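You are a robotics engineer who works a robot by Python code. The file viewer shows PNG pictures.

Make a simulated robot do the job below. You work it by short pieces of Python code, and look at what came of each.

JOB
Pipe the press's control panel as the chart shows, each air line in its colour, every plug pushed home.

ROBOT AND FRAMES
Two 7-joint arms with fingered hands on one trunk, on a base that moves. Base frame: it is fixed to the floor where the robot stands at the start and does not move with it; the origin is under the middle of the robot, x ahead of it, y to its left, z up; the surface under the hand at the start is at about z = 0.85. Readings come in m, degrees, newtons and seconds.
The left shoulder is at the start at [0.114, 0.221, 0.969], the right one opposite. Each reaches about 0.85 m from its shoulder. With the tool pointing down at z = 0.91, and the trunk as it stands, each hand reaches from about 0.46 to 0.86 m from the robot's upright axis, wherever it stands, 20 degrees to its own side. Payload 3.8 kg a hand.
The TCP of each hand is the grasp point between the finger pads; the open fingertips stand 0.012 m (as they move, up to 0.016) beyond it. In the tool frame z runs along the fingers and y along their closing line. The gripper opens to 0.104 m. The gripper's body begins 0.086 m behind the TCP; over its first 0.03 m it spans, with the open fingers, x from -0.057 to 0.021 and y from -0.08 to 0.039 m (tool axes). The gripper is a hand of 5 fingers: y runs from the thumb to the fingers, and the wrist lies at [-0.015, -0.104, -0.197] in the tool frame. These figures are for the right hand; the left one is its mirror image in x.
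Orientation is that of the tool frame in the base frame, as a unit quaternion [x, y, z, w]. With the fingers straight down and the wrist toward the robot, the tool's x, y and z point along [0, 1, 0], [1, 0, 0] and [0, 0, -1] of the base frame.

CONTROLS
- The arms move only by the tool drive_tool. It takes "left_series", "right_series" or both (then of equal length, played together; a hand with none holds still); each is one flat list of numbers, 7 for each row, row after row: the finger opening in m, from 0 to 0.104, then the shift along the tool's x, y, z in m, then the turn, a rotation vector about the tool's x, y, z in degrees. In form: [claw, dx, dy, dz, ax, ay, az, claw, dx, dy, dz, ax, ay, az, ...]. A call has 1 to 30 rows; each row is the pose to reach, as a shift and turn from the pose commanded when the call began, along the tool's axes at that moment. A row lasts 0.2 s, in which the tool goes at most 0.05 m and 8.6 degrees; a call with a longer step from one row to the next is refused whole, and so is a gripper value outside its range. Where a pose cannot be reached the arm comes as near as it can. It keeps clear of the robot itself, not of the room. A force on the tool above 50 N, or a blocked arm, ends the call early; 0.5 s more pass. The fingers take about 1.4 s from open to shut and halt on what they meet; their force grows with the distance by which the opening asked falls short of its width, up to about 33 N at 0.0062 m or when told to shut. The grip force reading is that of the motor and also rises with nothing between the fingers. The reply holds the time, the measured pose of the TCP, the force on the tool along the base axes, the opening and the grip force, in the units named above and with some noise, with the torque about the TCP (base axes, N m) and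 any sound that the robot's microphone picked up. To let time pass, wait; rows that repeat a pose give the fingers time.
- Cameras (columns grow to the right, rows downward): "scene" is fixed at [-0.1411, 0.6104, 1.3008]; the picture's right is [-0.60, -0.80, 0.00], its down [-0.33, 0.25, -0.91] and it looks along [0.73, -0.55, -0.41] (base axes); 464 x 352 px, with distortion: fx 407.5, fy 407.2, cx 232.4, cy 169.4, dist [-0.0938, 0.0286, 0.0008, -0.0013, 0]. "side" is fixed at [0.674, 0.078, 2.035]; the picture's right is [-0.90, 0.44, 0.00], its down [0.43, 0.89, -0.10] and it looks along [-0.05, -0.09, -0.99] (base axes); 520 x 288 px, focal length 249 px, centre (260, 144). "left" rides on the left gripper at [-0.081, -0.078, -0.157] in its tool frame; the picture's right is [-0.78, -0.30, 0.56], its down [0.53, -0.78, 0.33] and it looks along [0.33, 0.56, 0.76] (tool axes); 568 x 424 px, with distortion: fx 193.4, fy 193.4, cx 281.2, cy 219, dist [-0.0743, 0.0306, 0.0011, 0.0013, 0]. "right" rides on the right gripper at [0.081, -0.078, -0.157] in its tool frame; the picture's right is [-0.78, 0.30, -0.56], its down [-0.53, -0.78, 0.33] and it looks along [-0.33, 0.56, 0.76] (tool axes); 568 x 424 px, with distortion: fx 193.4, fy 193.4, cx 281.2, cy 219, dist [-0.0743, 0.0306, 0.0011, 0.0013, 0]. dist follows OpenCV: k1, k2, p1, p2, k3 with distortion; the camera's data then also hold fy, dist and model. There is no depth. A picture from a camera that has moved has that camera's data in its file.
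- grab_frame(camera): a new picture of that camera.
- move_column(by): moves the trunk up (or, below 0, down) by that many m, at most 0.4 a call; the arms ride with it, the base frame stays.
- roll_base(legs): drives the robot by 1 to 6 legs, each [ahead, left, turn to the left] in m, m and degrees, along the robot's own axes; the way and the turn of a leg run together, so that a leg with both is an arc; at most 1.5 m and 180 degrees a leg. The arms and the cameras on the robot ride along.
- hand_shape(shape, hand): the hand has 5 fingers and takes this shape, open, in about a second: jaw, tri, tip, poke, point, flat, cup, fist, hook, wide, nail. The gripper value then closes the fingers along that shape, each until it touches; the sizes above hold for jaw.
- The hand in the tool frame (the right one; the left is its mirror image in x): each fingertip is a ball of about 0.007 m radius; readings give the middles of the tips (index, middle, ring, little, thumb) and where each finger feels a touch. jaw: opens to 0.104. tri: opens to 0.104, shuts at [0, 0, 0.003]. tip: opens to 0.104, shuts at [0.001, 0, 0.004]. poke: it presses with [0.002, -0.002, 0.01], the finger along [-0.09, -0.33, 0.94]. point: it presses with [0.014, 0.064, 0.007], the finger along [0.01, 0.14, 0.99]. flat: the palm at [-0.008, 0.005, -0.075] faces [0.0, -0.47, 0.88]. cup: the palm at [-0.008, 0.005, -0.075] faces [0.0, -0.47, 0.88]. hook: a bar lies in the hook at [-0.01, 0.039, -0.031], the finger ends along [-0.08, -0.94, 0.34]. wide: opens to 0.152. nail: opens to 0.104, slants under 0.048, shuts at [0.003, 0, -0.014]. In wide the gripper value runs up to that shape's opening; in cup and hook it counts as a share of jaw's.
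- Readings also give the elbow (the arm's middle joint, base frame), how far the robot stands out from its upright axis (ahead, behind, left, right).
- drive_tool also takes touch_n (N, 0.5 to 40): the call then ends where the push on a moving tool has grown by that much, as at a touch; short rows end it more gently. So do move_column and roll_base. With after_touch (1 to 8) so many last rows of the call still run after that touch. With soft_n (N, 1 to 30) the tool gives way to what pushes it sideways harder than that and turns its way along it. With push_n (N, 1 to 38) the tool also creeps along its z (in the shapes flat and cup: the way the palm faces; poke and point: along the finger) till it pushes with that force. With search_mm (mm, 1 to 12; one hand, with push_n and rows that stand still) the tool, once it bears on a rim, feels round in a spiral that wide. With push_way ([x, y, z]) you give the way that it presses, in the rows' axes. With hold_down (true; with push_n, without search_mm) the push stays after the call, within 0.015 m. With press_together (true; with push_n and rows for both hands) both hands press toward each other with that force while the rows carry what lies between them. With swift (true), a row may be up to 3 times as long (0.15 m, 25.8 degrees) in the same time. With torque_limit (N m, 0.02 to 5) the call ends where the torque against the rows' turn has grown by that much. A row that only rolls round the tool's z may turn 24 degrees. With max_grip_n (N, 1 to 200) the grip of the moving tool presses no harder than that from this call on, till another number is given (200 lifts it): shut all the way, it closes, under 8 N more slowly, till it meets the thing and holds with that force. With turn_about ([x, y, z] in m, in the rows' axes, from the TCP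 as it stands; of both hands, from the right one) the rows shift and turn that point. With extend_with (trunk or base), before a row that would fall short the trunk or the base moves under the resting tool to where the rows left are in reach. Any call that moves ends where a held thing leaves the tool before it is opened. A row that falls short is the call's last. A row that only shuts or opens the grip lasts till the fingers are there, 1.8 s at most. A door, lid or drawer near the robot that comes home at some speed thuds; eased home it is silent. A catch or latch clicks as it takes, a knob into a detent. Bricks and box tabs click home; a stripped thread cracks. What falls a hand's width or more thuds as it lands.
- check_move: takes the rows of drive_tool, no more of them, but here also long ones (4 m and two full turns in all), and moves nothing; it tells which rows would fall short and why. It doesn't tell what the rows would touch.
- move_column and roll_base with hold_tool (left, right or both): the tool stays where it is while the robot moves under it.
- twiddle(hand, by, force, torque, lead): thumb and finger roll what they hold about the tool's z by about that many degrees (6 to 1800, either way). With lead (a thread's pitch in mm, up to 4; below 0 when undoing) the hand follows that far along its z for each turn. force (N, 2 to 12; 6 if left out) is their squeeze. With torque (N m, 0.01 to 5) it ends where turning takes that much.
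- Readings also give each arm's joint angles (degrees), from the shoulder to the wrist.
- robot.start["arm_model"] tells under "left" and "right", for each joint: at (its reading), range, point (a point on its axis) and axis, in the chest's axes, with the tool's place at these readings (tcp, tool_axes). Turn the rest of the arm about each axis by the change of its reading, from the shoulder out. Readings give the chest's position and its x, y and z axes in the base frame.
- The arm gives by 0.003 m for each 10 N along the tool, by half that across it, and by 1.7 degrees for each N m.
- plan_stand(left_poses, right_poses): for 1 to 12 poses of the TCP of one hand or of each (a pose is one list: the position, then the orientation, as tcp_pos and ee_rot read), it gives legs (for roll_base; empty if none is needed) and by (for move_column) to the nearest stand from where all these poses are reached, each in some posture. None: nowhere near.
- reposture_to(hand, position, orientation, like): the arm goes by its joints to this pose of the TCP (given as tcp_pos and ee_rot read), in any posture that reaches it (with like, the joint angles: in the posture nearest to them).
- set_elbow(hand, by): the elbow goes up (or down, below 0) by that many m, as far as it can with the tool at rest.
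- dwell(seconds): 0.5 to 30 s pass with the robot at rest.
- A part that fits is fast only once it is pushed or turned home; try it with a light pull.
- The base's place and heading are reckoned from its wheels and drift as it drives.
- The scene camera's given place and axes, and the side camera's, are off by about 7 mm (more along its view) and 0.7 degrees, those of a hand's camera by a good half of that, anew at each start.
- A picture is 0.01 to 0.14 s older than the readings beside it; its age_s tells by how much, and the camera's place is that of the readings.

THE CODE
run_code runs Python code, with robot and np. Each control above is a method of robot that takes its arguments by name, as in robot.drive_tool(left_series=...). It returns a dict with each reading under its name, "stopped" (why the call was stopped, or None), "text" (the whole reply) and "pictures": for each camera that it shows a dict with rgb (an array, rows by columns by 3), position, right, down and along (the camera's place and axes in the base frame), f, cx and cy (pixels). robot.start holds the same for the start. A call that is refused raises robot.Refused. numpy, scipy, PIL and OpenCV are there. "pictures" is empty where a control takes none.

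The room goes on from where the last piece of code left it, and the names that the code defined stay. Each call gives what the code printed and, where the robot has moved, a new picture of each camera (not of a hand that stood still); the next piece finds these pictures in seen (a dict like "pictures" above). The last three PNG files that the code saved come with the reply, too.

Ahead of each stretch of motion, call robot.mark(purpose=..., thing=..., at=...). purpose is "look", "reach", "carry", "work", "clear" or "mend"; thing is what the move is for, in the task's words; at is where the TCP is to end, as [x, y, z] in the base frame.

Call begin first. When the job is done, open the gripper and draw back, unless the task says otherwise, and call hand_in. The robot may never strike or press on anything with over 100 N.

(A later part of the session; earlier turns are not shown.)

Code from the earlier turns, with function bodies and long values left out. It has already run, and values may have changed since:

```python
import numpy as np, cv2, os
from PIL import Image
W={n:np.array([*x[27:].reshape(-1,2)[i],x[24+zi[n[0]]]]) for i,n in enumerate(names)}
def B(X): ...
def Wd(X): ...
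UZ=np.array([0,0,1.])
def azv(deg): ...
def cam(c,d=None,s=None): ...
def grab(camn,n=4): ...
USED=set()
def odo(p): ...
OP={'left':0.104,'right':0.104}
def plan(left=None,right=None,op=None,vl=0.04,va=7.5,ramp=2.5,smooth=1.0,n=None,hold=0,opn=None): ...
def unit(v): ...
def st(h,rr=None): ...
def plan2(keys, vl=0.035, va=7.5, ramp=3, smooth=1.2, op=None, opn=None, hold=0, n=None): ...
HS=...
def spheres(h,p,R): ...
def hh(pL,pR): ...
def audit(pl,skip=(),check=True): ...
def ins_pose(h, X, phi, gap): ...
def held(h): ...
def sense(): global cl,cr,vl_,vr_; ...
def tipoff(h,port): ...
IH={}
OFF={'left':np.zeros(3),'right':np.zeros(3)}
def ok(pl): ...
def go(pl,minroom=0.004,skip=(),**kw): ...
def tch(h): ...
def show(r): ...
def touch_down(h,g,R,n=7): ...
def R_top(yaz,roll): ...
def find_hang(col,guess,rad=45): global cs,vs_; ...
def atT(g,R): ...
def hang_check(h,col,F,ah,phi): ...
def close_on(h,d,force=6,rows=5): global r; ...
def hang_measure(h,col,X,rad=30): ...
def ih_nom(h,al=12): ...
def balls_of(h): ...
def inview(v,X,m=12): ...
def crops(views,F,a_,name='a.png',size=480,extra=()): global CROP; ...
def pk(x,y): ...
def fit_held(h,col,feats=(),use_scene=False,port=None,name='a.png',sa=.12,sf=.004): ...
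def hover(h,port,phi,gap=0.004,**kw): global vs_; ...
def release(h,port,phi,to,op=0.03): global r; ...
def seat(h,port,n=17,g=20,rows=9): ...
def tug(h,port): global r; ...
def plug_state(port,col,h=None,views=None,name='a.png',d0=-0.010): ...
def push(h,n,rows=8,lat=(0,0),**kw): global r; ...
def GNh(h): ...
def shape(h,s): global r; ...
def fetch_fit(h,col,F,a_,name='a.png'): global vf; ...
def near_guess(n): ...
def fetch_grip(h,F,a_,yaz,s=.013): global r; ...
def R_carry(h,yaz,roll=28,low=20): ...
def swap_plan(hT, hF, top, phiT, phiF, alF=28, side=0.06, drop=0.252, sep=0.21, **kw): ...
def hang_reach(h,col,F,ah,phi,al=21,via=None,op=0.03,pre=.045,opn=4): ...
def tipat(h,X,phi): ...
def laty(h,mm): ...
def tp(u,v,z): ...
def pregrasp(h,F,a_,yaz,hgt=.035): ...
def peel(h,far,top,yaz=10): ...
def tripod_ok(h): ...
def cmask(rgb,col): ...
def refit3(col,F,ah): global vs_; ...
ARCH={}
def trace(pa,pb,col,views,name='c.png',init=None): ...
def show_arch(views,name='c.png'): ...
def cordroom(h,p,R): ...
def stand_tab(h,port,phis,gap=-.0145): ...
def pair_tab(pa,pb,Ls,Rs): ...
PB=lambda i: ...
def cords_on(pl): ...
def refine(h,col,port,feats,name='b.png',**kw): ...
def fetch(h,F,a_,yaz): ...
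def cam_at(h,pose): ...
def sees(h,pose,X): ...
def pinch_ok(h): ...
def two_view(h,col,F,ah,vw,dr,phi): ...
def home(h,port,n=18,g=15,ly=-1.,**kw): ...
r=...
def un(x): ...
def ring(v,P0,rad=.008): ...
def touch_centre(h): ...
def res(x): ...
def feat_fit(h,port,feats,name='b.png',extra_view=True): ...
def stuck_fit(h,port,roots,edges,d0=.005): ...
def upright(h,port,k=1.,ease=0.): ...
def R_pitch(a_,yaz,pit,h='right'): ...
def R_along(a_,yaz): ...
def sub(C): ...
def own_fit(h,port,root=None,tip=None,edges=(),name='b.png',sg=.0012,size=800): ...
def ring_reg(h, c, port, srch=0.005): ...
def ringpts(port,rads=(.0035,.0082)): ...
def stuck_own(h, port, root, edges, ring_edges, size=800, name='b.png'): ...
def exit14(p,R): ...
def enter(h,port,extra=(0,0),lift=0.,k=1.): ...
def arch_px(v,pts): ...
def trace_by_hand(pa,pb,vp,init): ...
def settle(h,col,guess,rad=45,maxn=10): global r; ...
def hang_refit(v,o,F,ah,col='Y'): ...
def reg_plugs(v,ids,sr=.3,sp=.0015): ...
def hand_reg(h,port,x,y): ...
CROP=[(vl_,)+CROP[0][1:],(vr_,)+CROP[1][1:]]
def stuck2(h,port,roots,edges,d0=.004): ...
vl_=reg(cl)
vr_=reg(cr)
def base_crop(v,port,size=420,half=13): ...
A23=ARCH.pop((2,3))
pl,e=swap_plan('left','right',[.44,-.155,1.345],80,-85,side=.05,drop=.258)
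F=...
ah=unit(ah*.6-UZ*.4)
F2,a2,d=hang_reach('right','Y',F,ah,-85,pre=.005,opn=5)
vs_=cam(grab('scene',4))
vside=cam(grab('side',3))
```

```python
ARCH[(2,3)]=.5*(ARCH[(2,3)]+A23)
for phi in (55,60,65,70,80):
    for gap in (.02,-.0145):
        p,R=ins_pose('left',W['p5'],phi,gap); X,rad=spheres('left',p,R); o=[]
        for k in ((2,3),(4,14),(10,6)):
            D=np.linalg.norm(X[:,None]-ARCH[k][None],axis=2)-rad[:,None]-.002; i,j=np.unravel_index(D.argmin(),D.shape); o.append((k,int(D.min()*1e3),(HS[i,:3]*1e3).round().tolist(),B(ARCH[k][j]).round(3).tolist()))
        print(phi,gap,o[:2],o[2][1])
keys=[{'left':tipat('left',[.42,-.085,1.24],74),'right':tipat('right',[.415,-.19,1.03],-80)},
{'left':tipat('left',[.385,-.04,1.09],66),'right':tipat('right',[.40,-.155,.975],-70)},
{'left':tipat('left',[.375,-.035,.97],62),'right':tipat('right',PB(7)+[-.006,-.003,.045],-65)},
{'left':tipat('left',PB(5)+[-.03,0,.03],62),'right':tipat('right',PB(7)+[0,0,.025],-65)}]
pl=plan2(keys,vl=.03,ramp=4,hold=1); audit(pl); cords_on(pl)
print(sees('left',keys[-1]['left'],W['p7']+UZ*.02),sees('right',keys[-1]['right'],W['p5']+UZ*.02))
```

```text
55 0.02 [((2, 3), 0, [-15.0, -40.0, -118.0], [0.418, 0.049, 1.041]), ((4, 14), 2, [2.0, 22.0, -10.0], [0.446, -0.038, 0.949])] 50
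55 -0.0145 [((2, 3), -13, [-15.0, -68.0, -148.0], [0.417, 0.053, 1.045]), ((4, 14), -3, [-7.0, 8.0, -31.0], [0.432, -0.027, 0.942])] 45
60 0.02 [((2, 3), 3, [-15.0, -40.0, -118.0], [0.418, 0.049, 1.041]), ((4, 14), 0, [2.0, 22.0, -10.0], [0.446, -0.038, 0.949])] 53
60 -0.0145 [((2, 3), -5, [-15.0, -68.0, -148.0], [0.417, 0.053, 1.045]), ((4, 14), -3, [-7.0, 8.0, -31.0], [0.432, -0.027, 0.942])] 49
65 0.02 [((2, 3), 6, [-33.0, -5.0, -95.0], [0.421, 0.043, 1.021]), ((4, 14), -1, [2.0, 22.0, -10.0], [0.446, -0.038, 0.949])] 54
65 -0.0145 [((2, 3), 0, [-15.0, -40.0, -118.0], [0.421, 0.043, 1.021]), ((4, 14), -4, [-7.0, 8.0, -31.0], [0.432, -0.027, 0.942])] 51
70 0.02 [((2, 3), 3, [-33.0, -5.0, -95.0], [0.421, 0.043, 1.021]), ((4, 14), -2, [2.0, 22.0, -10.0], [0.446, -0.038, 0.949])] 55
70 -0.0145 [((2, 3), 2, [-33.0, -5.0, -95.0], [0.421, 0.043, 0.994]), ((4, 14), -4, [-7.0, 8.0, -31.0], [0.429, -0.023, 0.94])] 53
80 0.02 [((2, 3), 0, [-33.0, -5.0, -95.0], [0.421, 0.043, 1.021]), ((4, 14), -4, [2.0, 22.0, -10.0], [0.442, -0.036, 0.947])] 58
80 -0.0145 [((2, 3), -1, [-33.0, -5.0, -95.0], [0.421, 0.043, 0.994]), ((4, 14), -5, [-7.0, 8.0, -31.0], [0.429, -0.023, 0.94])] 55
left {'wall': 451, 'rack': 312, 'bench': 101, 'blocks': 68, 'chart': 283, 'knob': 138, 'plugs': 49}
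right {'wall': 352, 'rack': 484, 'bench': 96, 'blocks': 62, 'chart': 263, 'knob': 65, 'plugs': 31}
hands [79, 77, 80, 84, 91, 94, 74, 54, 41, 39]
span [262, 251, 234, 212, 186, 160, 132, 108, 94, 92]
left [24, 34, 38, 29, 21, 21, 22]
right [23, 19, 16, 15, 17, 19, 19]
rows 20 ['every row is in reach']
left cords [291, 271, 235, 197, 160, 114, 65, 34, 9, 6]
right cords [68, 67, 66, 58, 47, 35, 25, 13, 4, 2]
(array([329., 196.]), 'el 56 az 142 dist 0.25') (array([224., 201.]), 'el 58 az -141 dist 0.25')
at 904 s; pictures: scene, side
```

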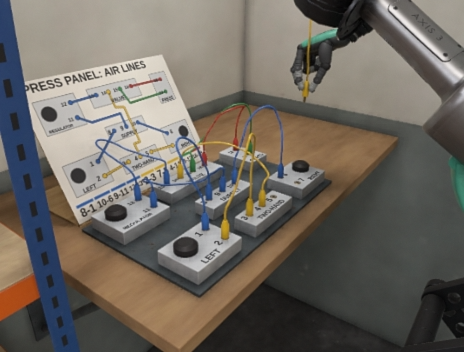

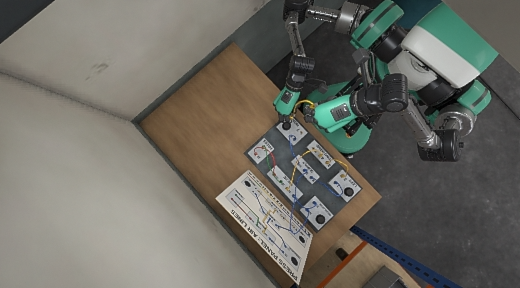

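```python
keys[-1]['left']=tipat('left',PB(5)+[-.03,0,.018],63); keys[-2]['left']=tipat('left',[.372,-.04,.965],63)
pl=plan2(keys,vl=.03,ramp=4,hold=1); cords_on(pl)
robot.mark(purpose='carry',thing='yellow air line to ports 7 and 5',at=odo(keys[-1]['right'][0]))
go(pl,max_grip_n=9,quiet=True); show(r)
sense(); vs_=cam(grab('scene',4))
fit_held('left','Y',port=5,name='b.png'); fit_held('right','Y',port=7,name='a.png')
print(tripod_ok('right'),tripod_ok('left'),touch_centre('right')*1e3,touch_centre('left')*1e3)
```

```text
left cords [291, 272, 237, 200, 166, 122, 75, 41, 15, 5, 4]
right cords [68, 67, 66, 59, 48, 37, 27, 16, 6, 3, 2]
hands 38
t 908.8 
left: B[ 0.3868 -0.0358  0.9409] F[-0.3  0.1 -0.8] op 0.0051 ff 8.8 q[82, 42, -78, 122, 57, -66, 59] elb[0.23 0.38 1.1 ] touch [[-7.3, 4.8, 3.5], [5.2, 2.8, 4.3], None, None, [-1.0, -6.7, 2.4]]
right: B[ 0.4098 -0.1297  0.9469] F[ 0.3 -0.4 -0.2] op 0.0069 ff 5.9 q[62, 60, -54, 125, 66, -66, 39] elb[ 0.15 -0.48  1.07] touch [[5.3, 4.3, 2.6], [-5.0, 5.1, 4.8], None, None, [-1.4, -5.5, 2.0]]
left reg [7] [ 0.2 -0.1  0.2] [ 0.01 -0.   -0.  ] rms 0.01
right reg [7] [ 0.  -0.3  0. ] [-0.  0. -0.] rms 0.01
left grip pt [-2.5  1.3  3.1] dir in tool [ 0.194 -0.009  0.981] world [-0.018 -0.007 -1.   ] tip-port [-35.5  -0.9  21. ] []
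right grip pt [-1.8 -0.9  3.8] dir in tool [-0.309 -0.086  0.947] world [-0.035 -0.132 -0.991] tip-port [-2.7 -7.7 24.7] []
True True [-0.1365  0.8161  3.1333] [-1.5061  0.4426  3.4   ]
at 909 s; pictures: scene, right, left, side, b.png, a.png
```

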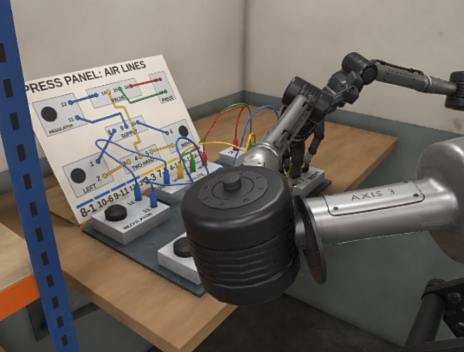

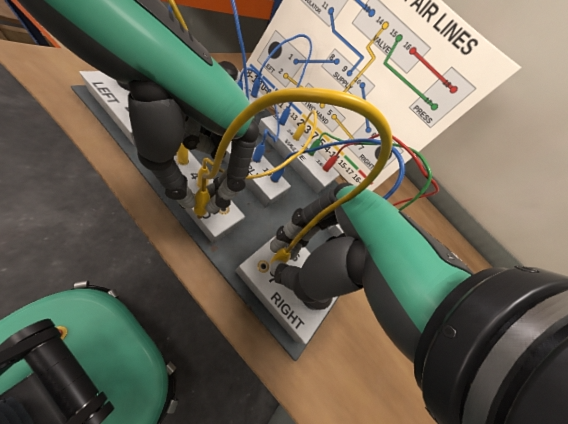

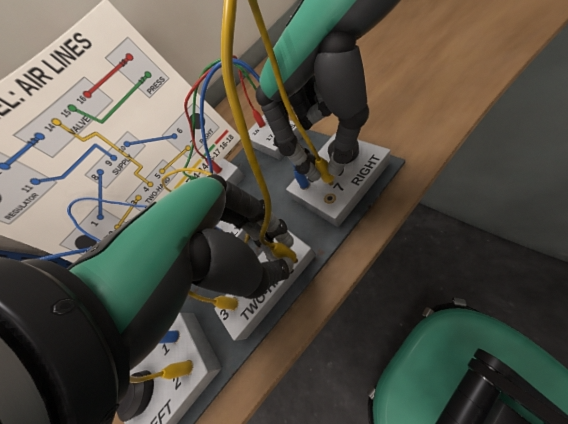

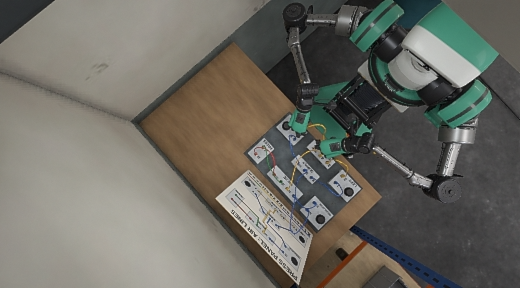

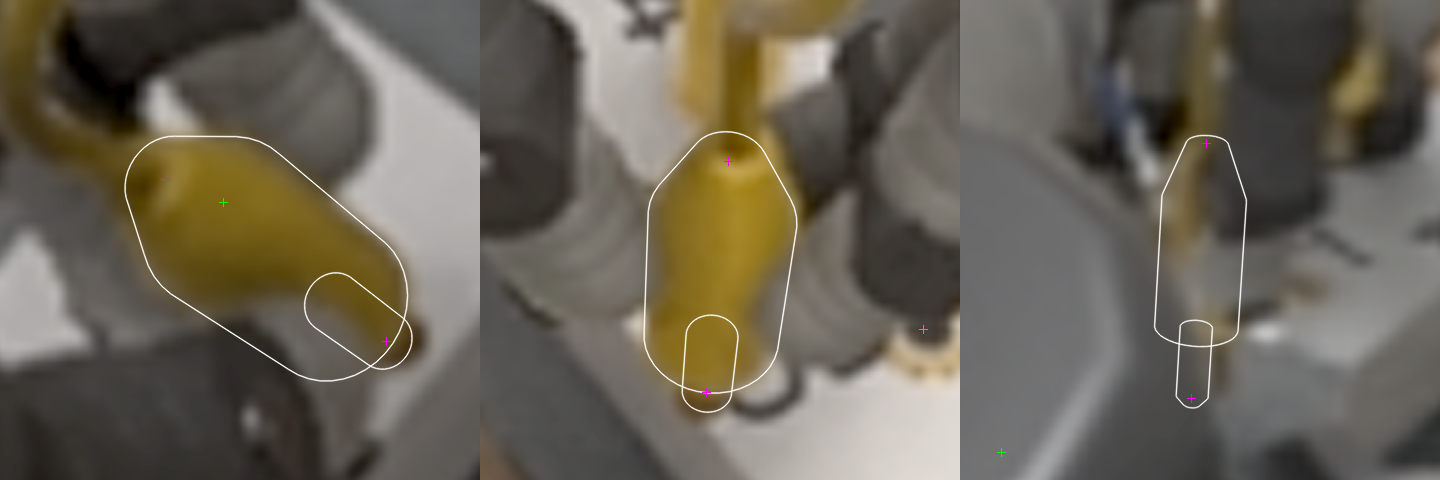

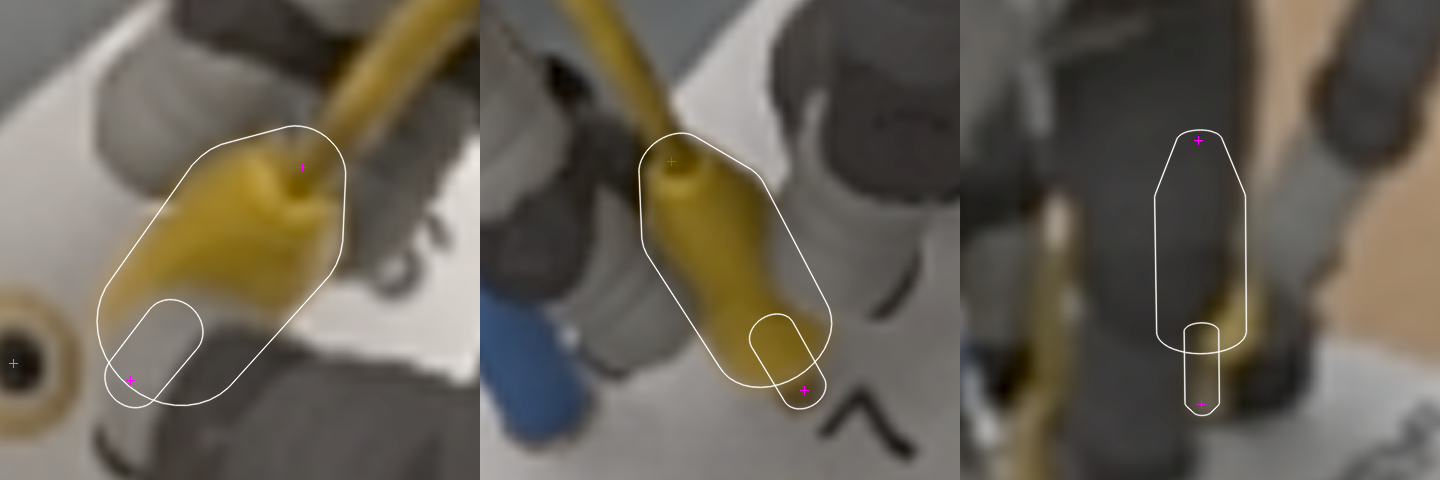

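```python
own_fit('right',7,root=[(298,178),(675,160)],tip=[(802,390)],edges=[(200,165),(150,230),(103,300),(340,240),(300,305),(835,330),(720,365),(646,190)],size=480)
stand_tab('right',7,[-55,-60,-65,-70,-75,-80])
for phi in (-60,-65,-70,-75): print(phi,int(1e3*hh(st('left'),ins_pose('right',W['p7'],phi,-.0145))),int(1e3*hh(ins_pose('left',W['p5'],63,-.0145),ins_pose('right',W['p7'],phi,-.0145))))
```

```text
right grip pt [-2.  -1.3  4. ] dir [-0.314 -0.069  0.947] world [-0.016 -0.129 -0.991] tip-port [-2.4 -7.9 24.4] sd [0.363 0.129 0.648 0.009 0.011] [ 0.3 -0.5  0.7  0.7  0.5 -0.  -0.7 -0.3 -0.3 -0.2 -1.1  0.9 -0.1 -0.2  0.4  2.  -0.3 -0.  -0.1 -0.1 -0.  -0.1]
right 7 -55 {'blocks': 20, 'knob': 29, 'plugs': 4} cord -1 joint 25 [ 106.   65. -112.  119.   87.  -31.   25.]
right 7 -60 {'blocks': 20, 'knob': 28, 'plugs': 3} cord -3 joint 22 [ 109.   65. -116.  121.   78.  -31.   39.]
right 7 -65 {'blocks': 20, 'knob': 26, 'plugs': 3} cord -3 joint 20 [ 112.   65. -120.  124.   68.  -31.   52.]
right 7 -70 {'blocks': 20, 'knob': 25, 'plugs': 4} cord -1 joint 18 [ 116.   64. -123.  126.   59.  -32.   66.]
right 7 -75 {'blocks': 20, 'knob': 24, 'plugs': 5} cord 0 joint 16 [ 118.   63. -126.  128.   52.  -35.   78.]
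right 7 -80 {'blocks': 20, 'knob': 24, 'plugs': 7} cord 1 joint 14 [ 120.   61. -128.  129.   46.  -38.   88.]
-60 59 49
-65 61 51
-70 53 44
-75 44 34
at 909 s; pictures: b.png
```

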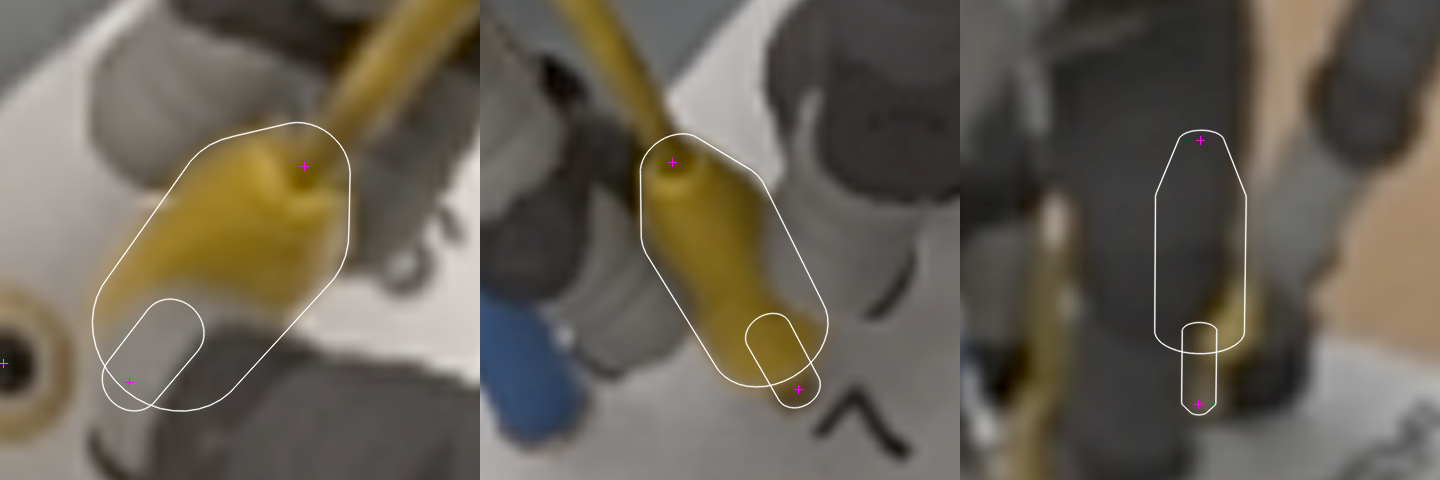

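```python
hover('right',7,-72,gap=.006)
crops([vr_,vl_],*held('right'),'a.png',size=640,extra=[W['p7']]+ringpts(7,(.0083,)))
```

```text
right room {'plugs': 18}
hands 38
t 910.5 
left: B[ 0.3861 -0.0348  0.9412] F[ 0.3 -0.5 -0.2] op 0.0047 ff 8.9 q[82, 42, -78, 122, 57, -66, 59] elb[0.23 0.38 1.1 ] touch [[-7.0, 5.7, 2.9], [4.0, 3.8, 4.9], None, None, [-1.3, -7.6, 2.8]]
right: B[ 0.4112 -0.1249  0.9292] F[-1.1  0.3  0.2] op 0.007 ff 6.0 q[55, 64, -54, 128, 58, -57, 51] elb[ 0.12 -0.49  1.06] touch [[5.0, 4.3, 2.6], [-4.8, 5.6, 4.1], None, None, [-0.8, -8.3, 2.2]]
left no ports
right reg [5] [-0.1  0.5  0.1] [ 0.01 -0.01  0.  ] rms 0.01
tip-port [-1.   0.   6.5]
at 911 s; pictures: scene, right, side, a.png
```

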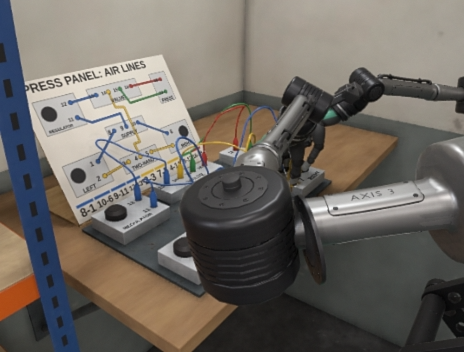

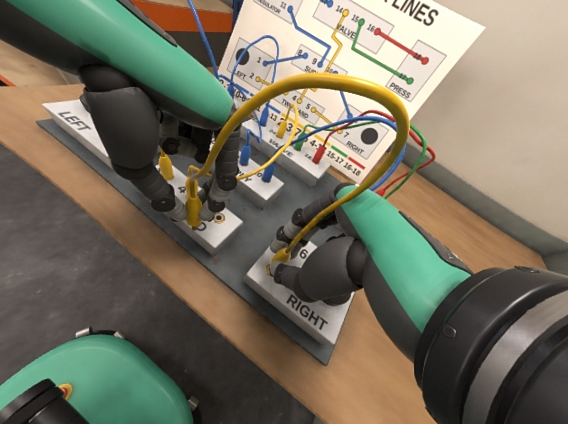

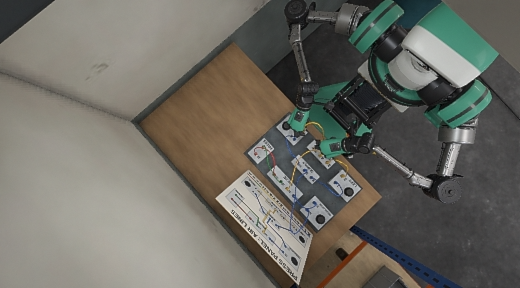

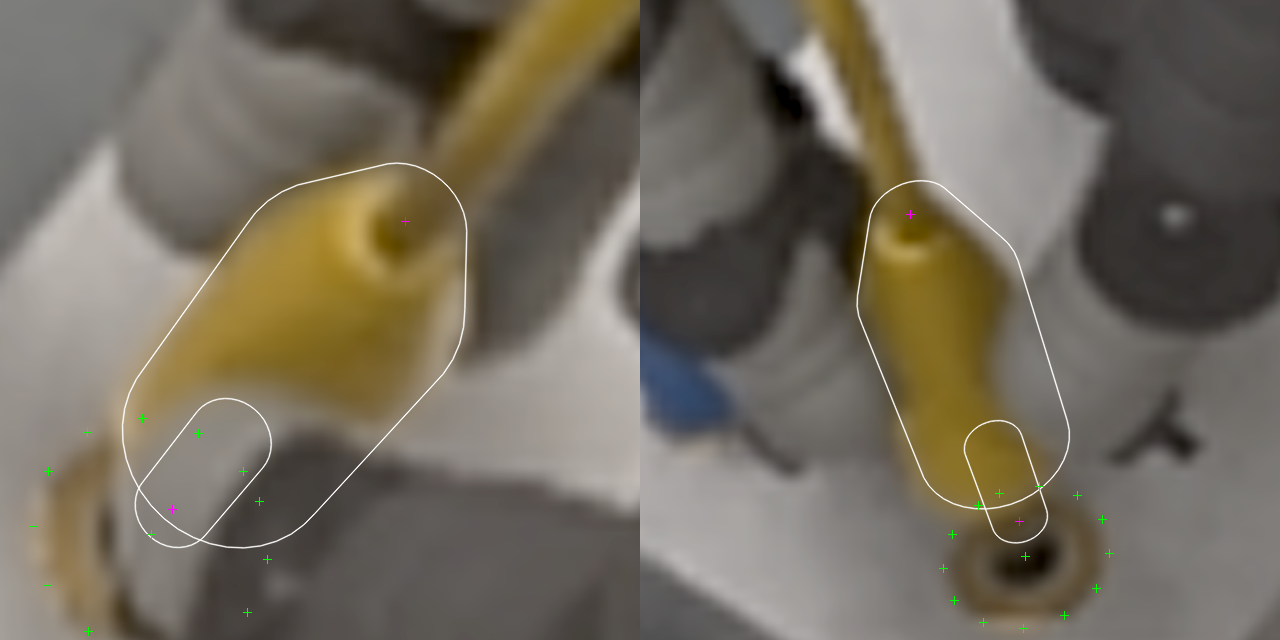

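```python
own_fit('right',7,root=[(400,226),(908,222)],tip=[(1008,530)],edges=[(290,185),(200,278),(118,390),(466,330),(410,410),(893,440),(925,505),(985,527),(1008,275),(870,260)],size=640)
```

```text
right grip pt [-2.8 -0.3  6.1] dir [-0.291 -0.053  0.955] world [ 0.007  0.029 -1.   ] tip-port [0.2 1.2 4.3] sd [0.355 0.119 0.595 0.01  0.012] [ 0.6  0.4  0.4  0.6 -0.2  1.2  0.5  0.2  0.3  1.6  1.   0.5  0.1  1.6 -1.2 -1.6 -0.8  0.7  0.   0.2  0.1 -0.5 -0.1  0. ]
at 911 s; pictures: b.png
```

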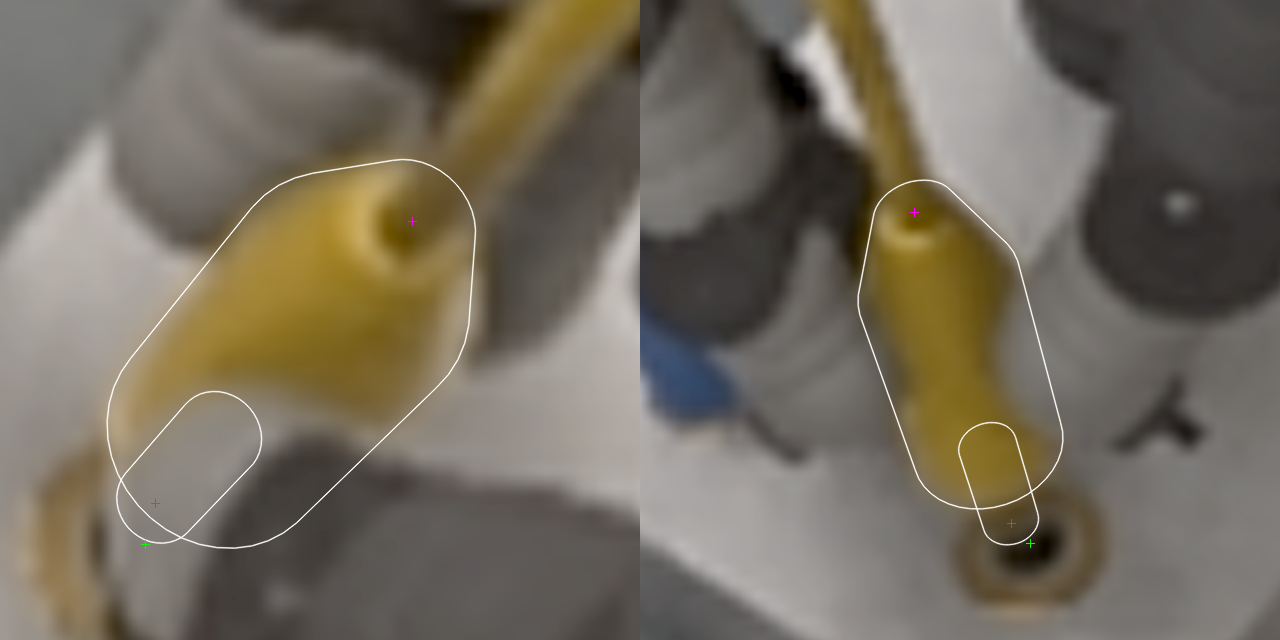

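```python
ok7=home('right',7,n=19,g=15,extra=(0,.2)); print(ok7)
sense(); crops([vr_,vl_],W['p7']+UZ*.001,-UZ,'a.png',size=640,extra=ringpts(7,(.0083,)))
```

```text
entered [ 0.2 -0.9 -6.2] [ 0.1 -0.3  3. ]  0.0064 [[5.0, 4.6, 3.2], [-5.2, 4.3, 6.0], None, None, [-0.6, -7.2, 3.3]]
t 915.2 
left: B[ 0.3834 -0.0337  0.9408] F[-0.3 -0.4  0.1] op 0.0047 ff 9.2 q[82, 42, -78, 122, 57, -66, 59] elb[0.23 0.38 1.1 ] touch [[-6.7, 5.6, 2.9], [3.7, 3.9, 5.3], None, None, [-1.0, -7.3, 3.0]]
right: B[ 0.4132 -0.1281  0.9056] F[-0.4 -0.2 16.9] op 0.0056 ff 14.6 q[53, 62, -55, 127, 54, -56, 51] elb[ 0.12 -0.49  1.06] touch [[5.2, 4.9, 1.8], [-5.4, 5.5, 6.8], None, None, [-1.2, -6.6, 1.7]]
EXTRA ['heard: snap']
depth [  2.3  -1.4 -18.6]
tug [-0.   0.6 -4.7] [  0.5  -1.3 -16.6] 0.0026 []
True
left no ports
right reg [5] [-0.2 -0.2 -0.2] [-0. -0. -0.] rms 0.01
at 918 s; pictures: scene, right, side, a.png
```

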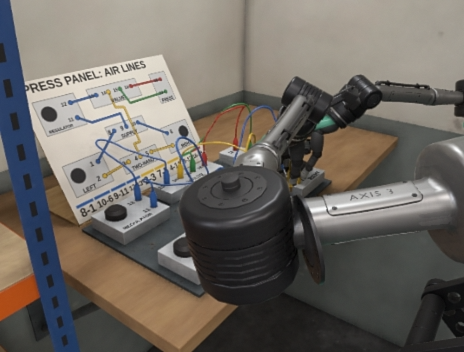

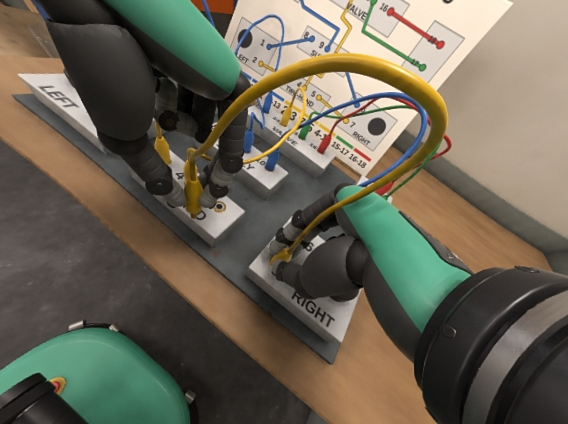

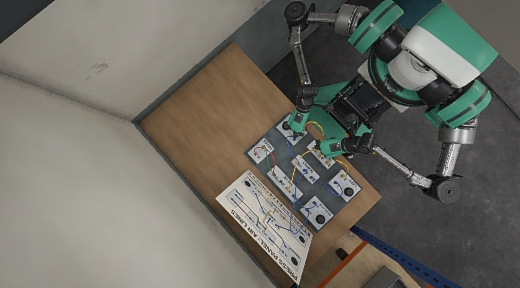

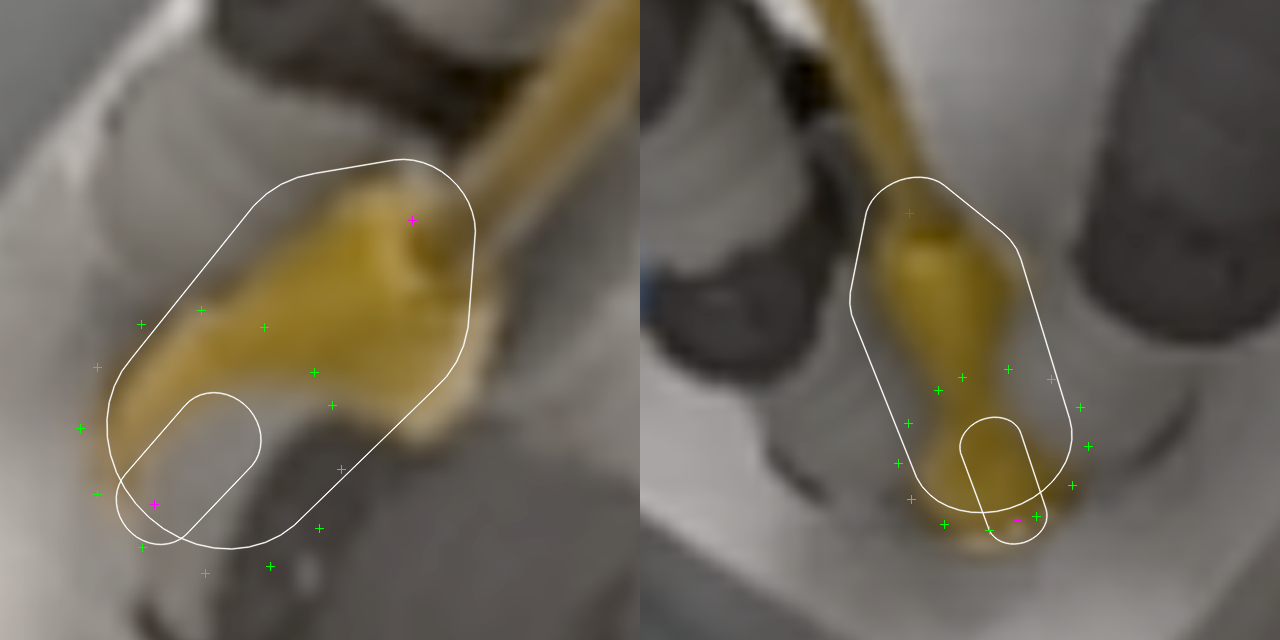

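```python
robot.mark(purpose='clear',thing='plug in port 7',at=odo(st('right')[0]))
r=robot.drive_tool(right_series=[.02,0,-.001,0,0,0,0,.02,0,-.002,0,0,0,0,.02,0,-.003,0,0,0,0],max_grip_n=6); OP['right']=.02; USED.add(7); IH.pop('right'); show(r)
sense(); vs_=cam(grab('scene',2)); crops([vl_,vr_],*held('left'),'a.png',size=640,extra=[W['p5']]+ringpts(5,(.0083,)))
Image.fromarray(np.hstack([base_crop(v,7) for v in (vl_,vr_)])).save('b.png')
```

```text
t 921.4 
left: B[ 0.3844 -0.0338  0.9405] F[-0.2  0.2 -0.7] op 0.0047 ff 8.9 q[82, 42, -78, 122, 57, -66, 59] elb[0.23 0.38 1.1 ] touch [[-7.5, 4.6, 2.7], [3.6, 3.3, 4.4], None, None, [-1.5, -7.1, 2.9]]
right: B[ 0.4064 -0.1281  0.914 ] F[-0.3 -0.9  1.5] op 0.0188 ff 0.1 q[54, 63, -55, 128, 55, -58, 51] elb[ 0.12 -0.49  1.06]
left no ports
right reg [5] [-0.3 -1.4 -0.5] [-0.02  0.01 -0.  ] rms 0.02
at 921 s; pictures: scene, right, side, a.png, b.png
```

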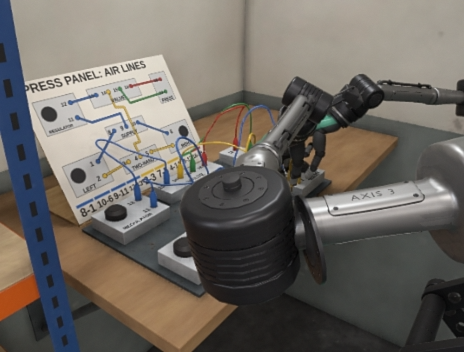

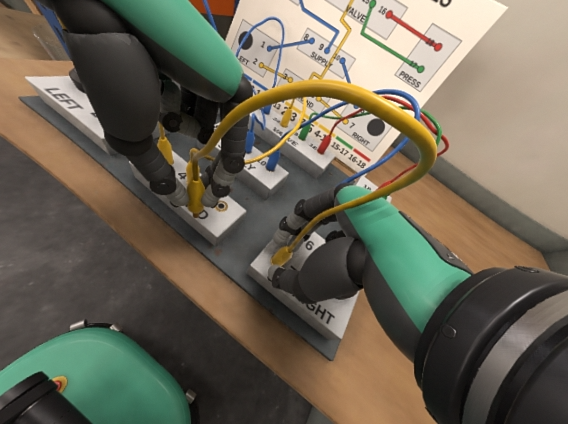

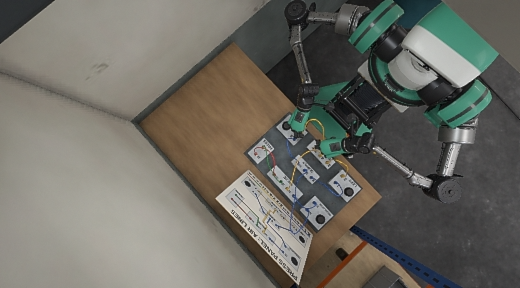

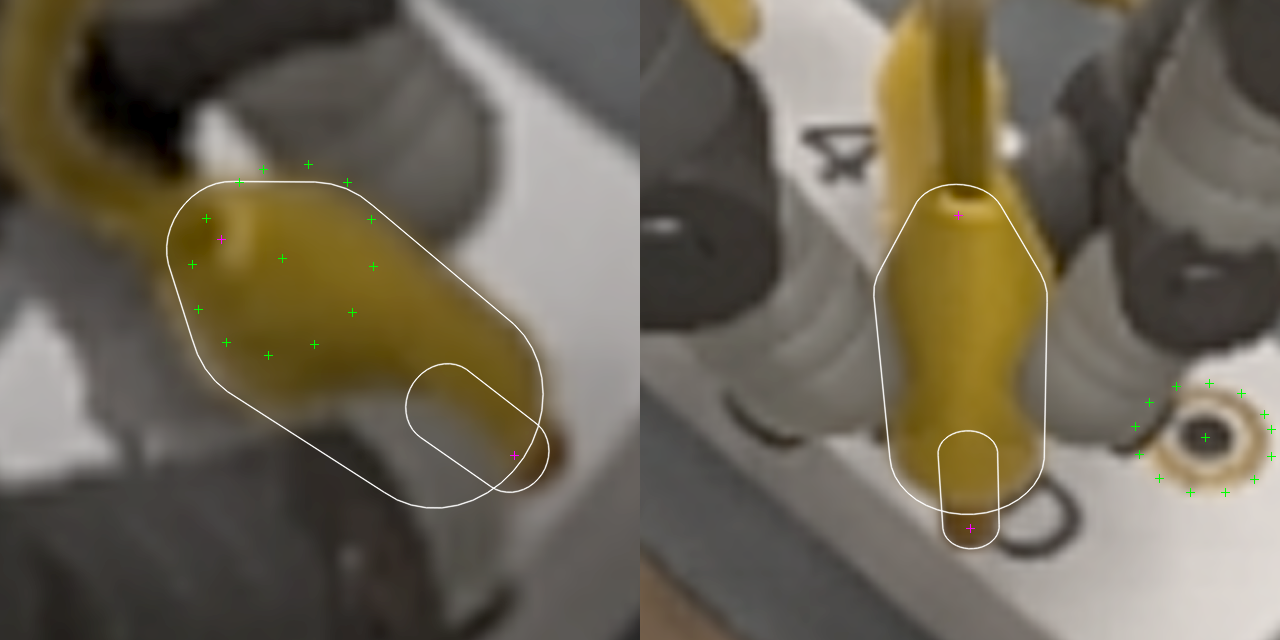

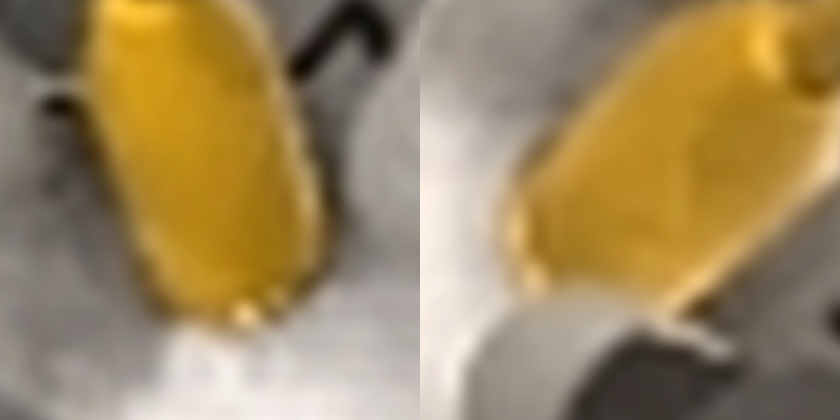

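```python
vl_=reg_plugs(vl_,[2,3,7],sr=.08); OFF['left']=OFF['left']+vl_['shift']; CROP=[(vl_,)+CROP[0][1:],CROP[1]]
own_fit('left',5,root=[(203,237),(962,200)],tip=[(528,455),(971,530)],edges=[(330,178),(450,255),(548,380),(215,385),(888,440),(1043,450),(880,290),(930,503)],size=640)
print(int(1e3*hh(ins_pose('left',W['p5'],65,-.0145),st('right')))); stand_tab('left',5,[60,65,70])
```

```text
[[1.2, -0.7], [1.0, 0.0], [1.1, 0.8]]
shift [0.3 0.4 1.4] [-0.01 -0.02 -0.05] rms 0.25
left grip pt [-2.4  1.6  3.5] dir [ 0.156 -0.031  0.987] world [-0.055 -0.031 -0.998] tip-port [-37.6  -1.5  21.4] sd [0.177 0.189 0.421 0.008 0.007] [ 1.5 -0.1  0.6 -1.   0.8 -0.1 -0.3 -0.2  0.7  1.5 -0.7  0.7  0.2 -0.6 -0.6  0.8 -1.4  0.3  0.   0.1 -0.  -0.1  0.2  0.1]
26
left 5 60 {'blocks': 20, 'plugs': 17} cord -3 joint 28 [ 92.  41. -94. 115.  56. -54.  58.]
left 5 65 {'blocks': 20, 'plugs': 17} cord -4 joint 27 [ 93.  40. -95. 117.  53. -56.  66.]
left 5 70 {'blocks': 20, 'plugs': 15} cord -4 joint 26 [ 95.  39. -97. 117.  50. -59.  74.]
at 921 s; pictures: b.png
```

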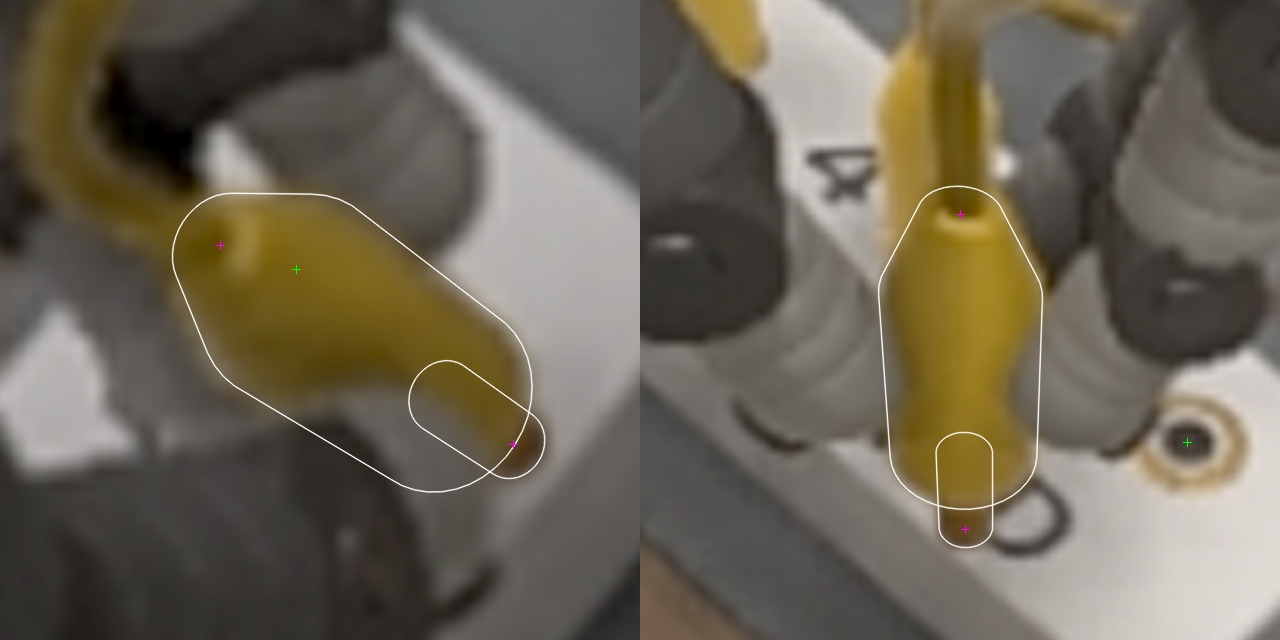

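```python
robot.mark(purpose='work',thing='plug into port 5',at=odo(ins_pose('left',W['p5'],62,-0.0145)[0]))
go(plan(left=[ins_pose('left',W['p5']+Wd([-.022,0,0]),62,.009),ins_pose('left',W['p5'],62,.005)],vl=.012,va=3,ramp=2,hold=1),minroom=.001,quiet=True); show(r)
sense(); vl_=reg_plugs(vl_,[2,3,7],sr=.08); OFF['left']=OFF['left']+vl_['shift']; print(tipoff('left',5).round(1))
crops([vl_,vr_],*held('left'),'a.png',size=640,extra=[W['p5']]+ringpts(5,(.0083,)))
```

```text
left room {'plugs': 24}
hands 31
t 923.2 
left: B[ 0.4222 -0.0353  0.9244] F[0.4 0.2 0.2] op 0.0022 ff 6.5 q[81, 40, -80, 116, 54, -63, 54] elb[0.24 0.36 1.09] touch [[-6.7, 5.1, 3.6], [3.7, 2.6, 6.2], None, None, [-0.9, -5.6, 2.8]]
right: B[ 0.4088 -0.127   0.9118] F[-0.2 -0.  -0.4] op 0.0193 ff 0.1 q[54, 63, -55, 128, 55, -58, 51] elb[ 0.13 -0.49  1.06]
left no ports
right no ports
[[0.8, -0.2], [1.9, -0.5], [2.6, -0.9]]
shift [ 1.5  2.  -0.4] [ 0.   -0.02 -0.06] rms 0.29
[ 0.4 -0.1  3.6]
at 923 s; pictures: scene, left, side, a.png
```

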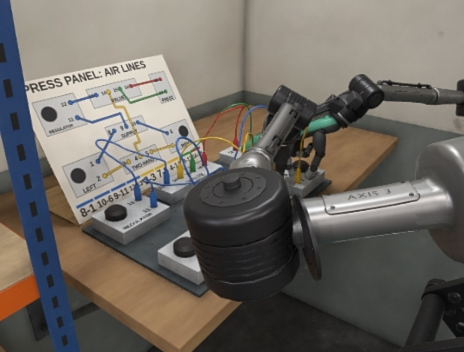

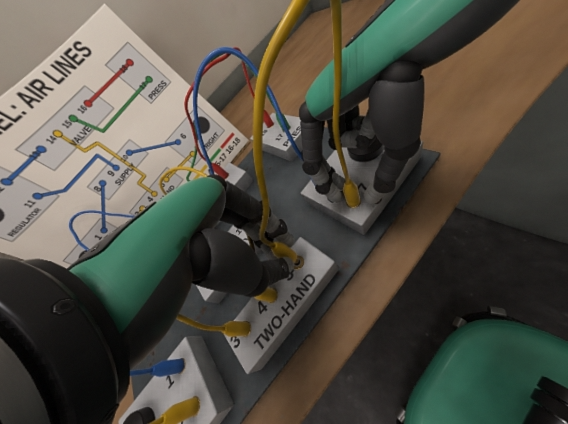

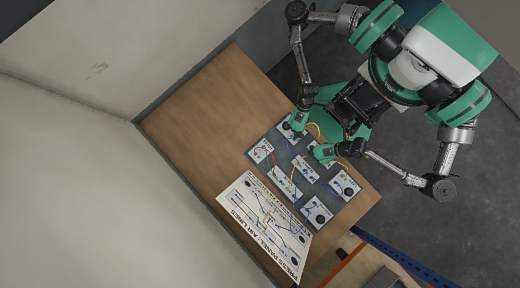

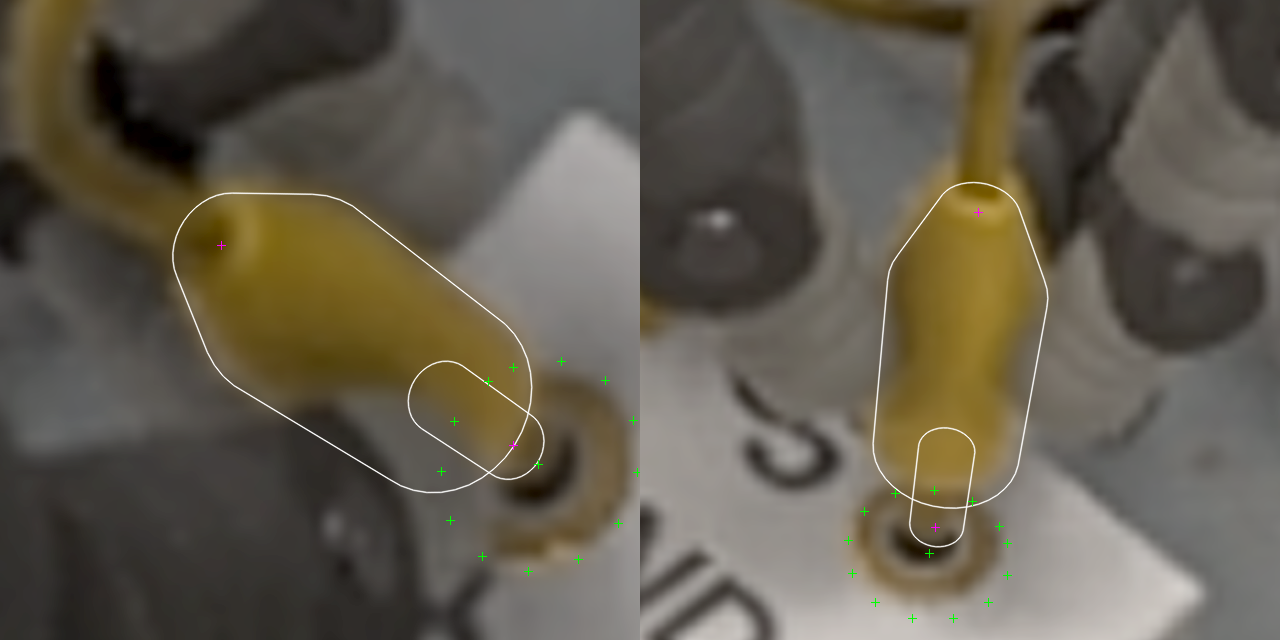

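```python
vl_=hand_reg('left',5,535,467); vr_=hand_reg('right',5,926,541); CROP=[(vl_,)+CROP[0][1:],(vr_,)+CROP[1][1:]]
own_fit('left',5,root=[(208,238),(984,190)],tip=[(518,445),(935,513)],edges=[(330,185),(450,262),(535,365),(215,375),(868,435),(1018,440),(1046,275),(905,205),(945,494)],size=640)
```

```text
shift [-0.1 -0.3  0. ] [ 0.3 -0.4  3.6]
shift [-0.9 -1.4  0. ] 
left grip pt [-3.5  1.2  1.3] dir [ 0.135 -0.042  0.99 ] world [-0.019 -0.013 -1.   ] tip-port [-1.1 -1.2  5.9] sd [0.267 0.223 0.481 0.008 0.009] [ 0.3 -0.6 -1.6 -1.   0.4 -1.  -0.7  0.7  0.5  1.7  0.4  1.2  0.2  0.3  0.1  1.7  0.7 -0.4  0.6 -0.  -0.1 -0.2  0.6  0.1  0.1]
at 923 s; pictures: b.png
```

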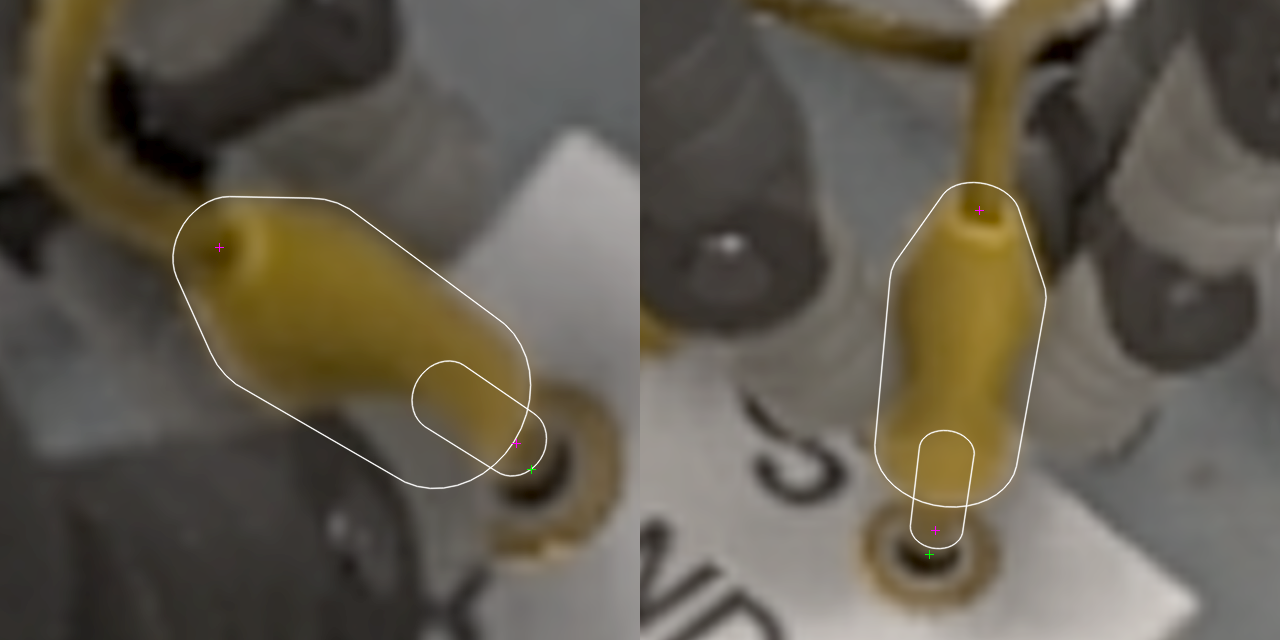

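```python
ok5=home('left',5,n=19,g=15,extra=(-.5,-.2)); print(ok5)
sense(); crops([vl_,vr_],W['p5']+UZ*.001,-UZ,'a.png',size=640,extra=ringpts(5,(.0083,)))
```

```text
entered [-0.7  0.8 -4.2] [0.3 0.6 4.5]  0.0022 [[-6.5, 6.6, 4.0], [5.2, 2.8, 7.9], None, None, [-1.2, -5.4, 3.4]]
t 928.4 
left: B[ 0.4185 -0.0336  0.9029] F[-3.7  4.7 14.9] op 0.0011 ff 15.3 q[78, 40, -81, 116, 50, -62, 55] elb[0.23 0.37 1.08] touch [[-7.5, 7.7, 3.7], None, None, None, [0.3, -4.8, 2.8]]
right: B[ 0.4056 -0.1269  0.9115] F[-0.7 -1.9 -1.5] op 0.0192 ff 0.2 q[54, 63, -55, 128, 55, -58, 51] elb[ 0.12 -0.49  1.06] touch [None, [-5.1, 11.1, 4.3], None, None, None]
depth [ -2.8  -0.  -15.5]
False
left no ports
right no ports
at 928 s; pictures: scene, left, side, a.png
```

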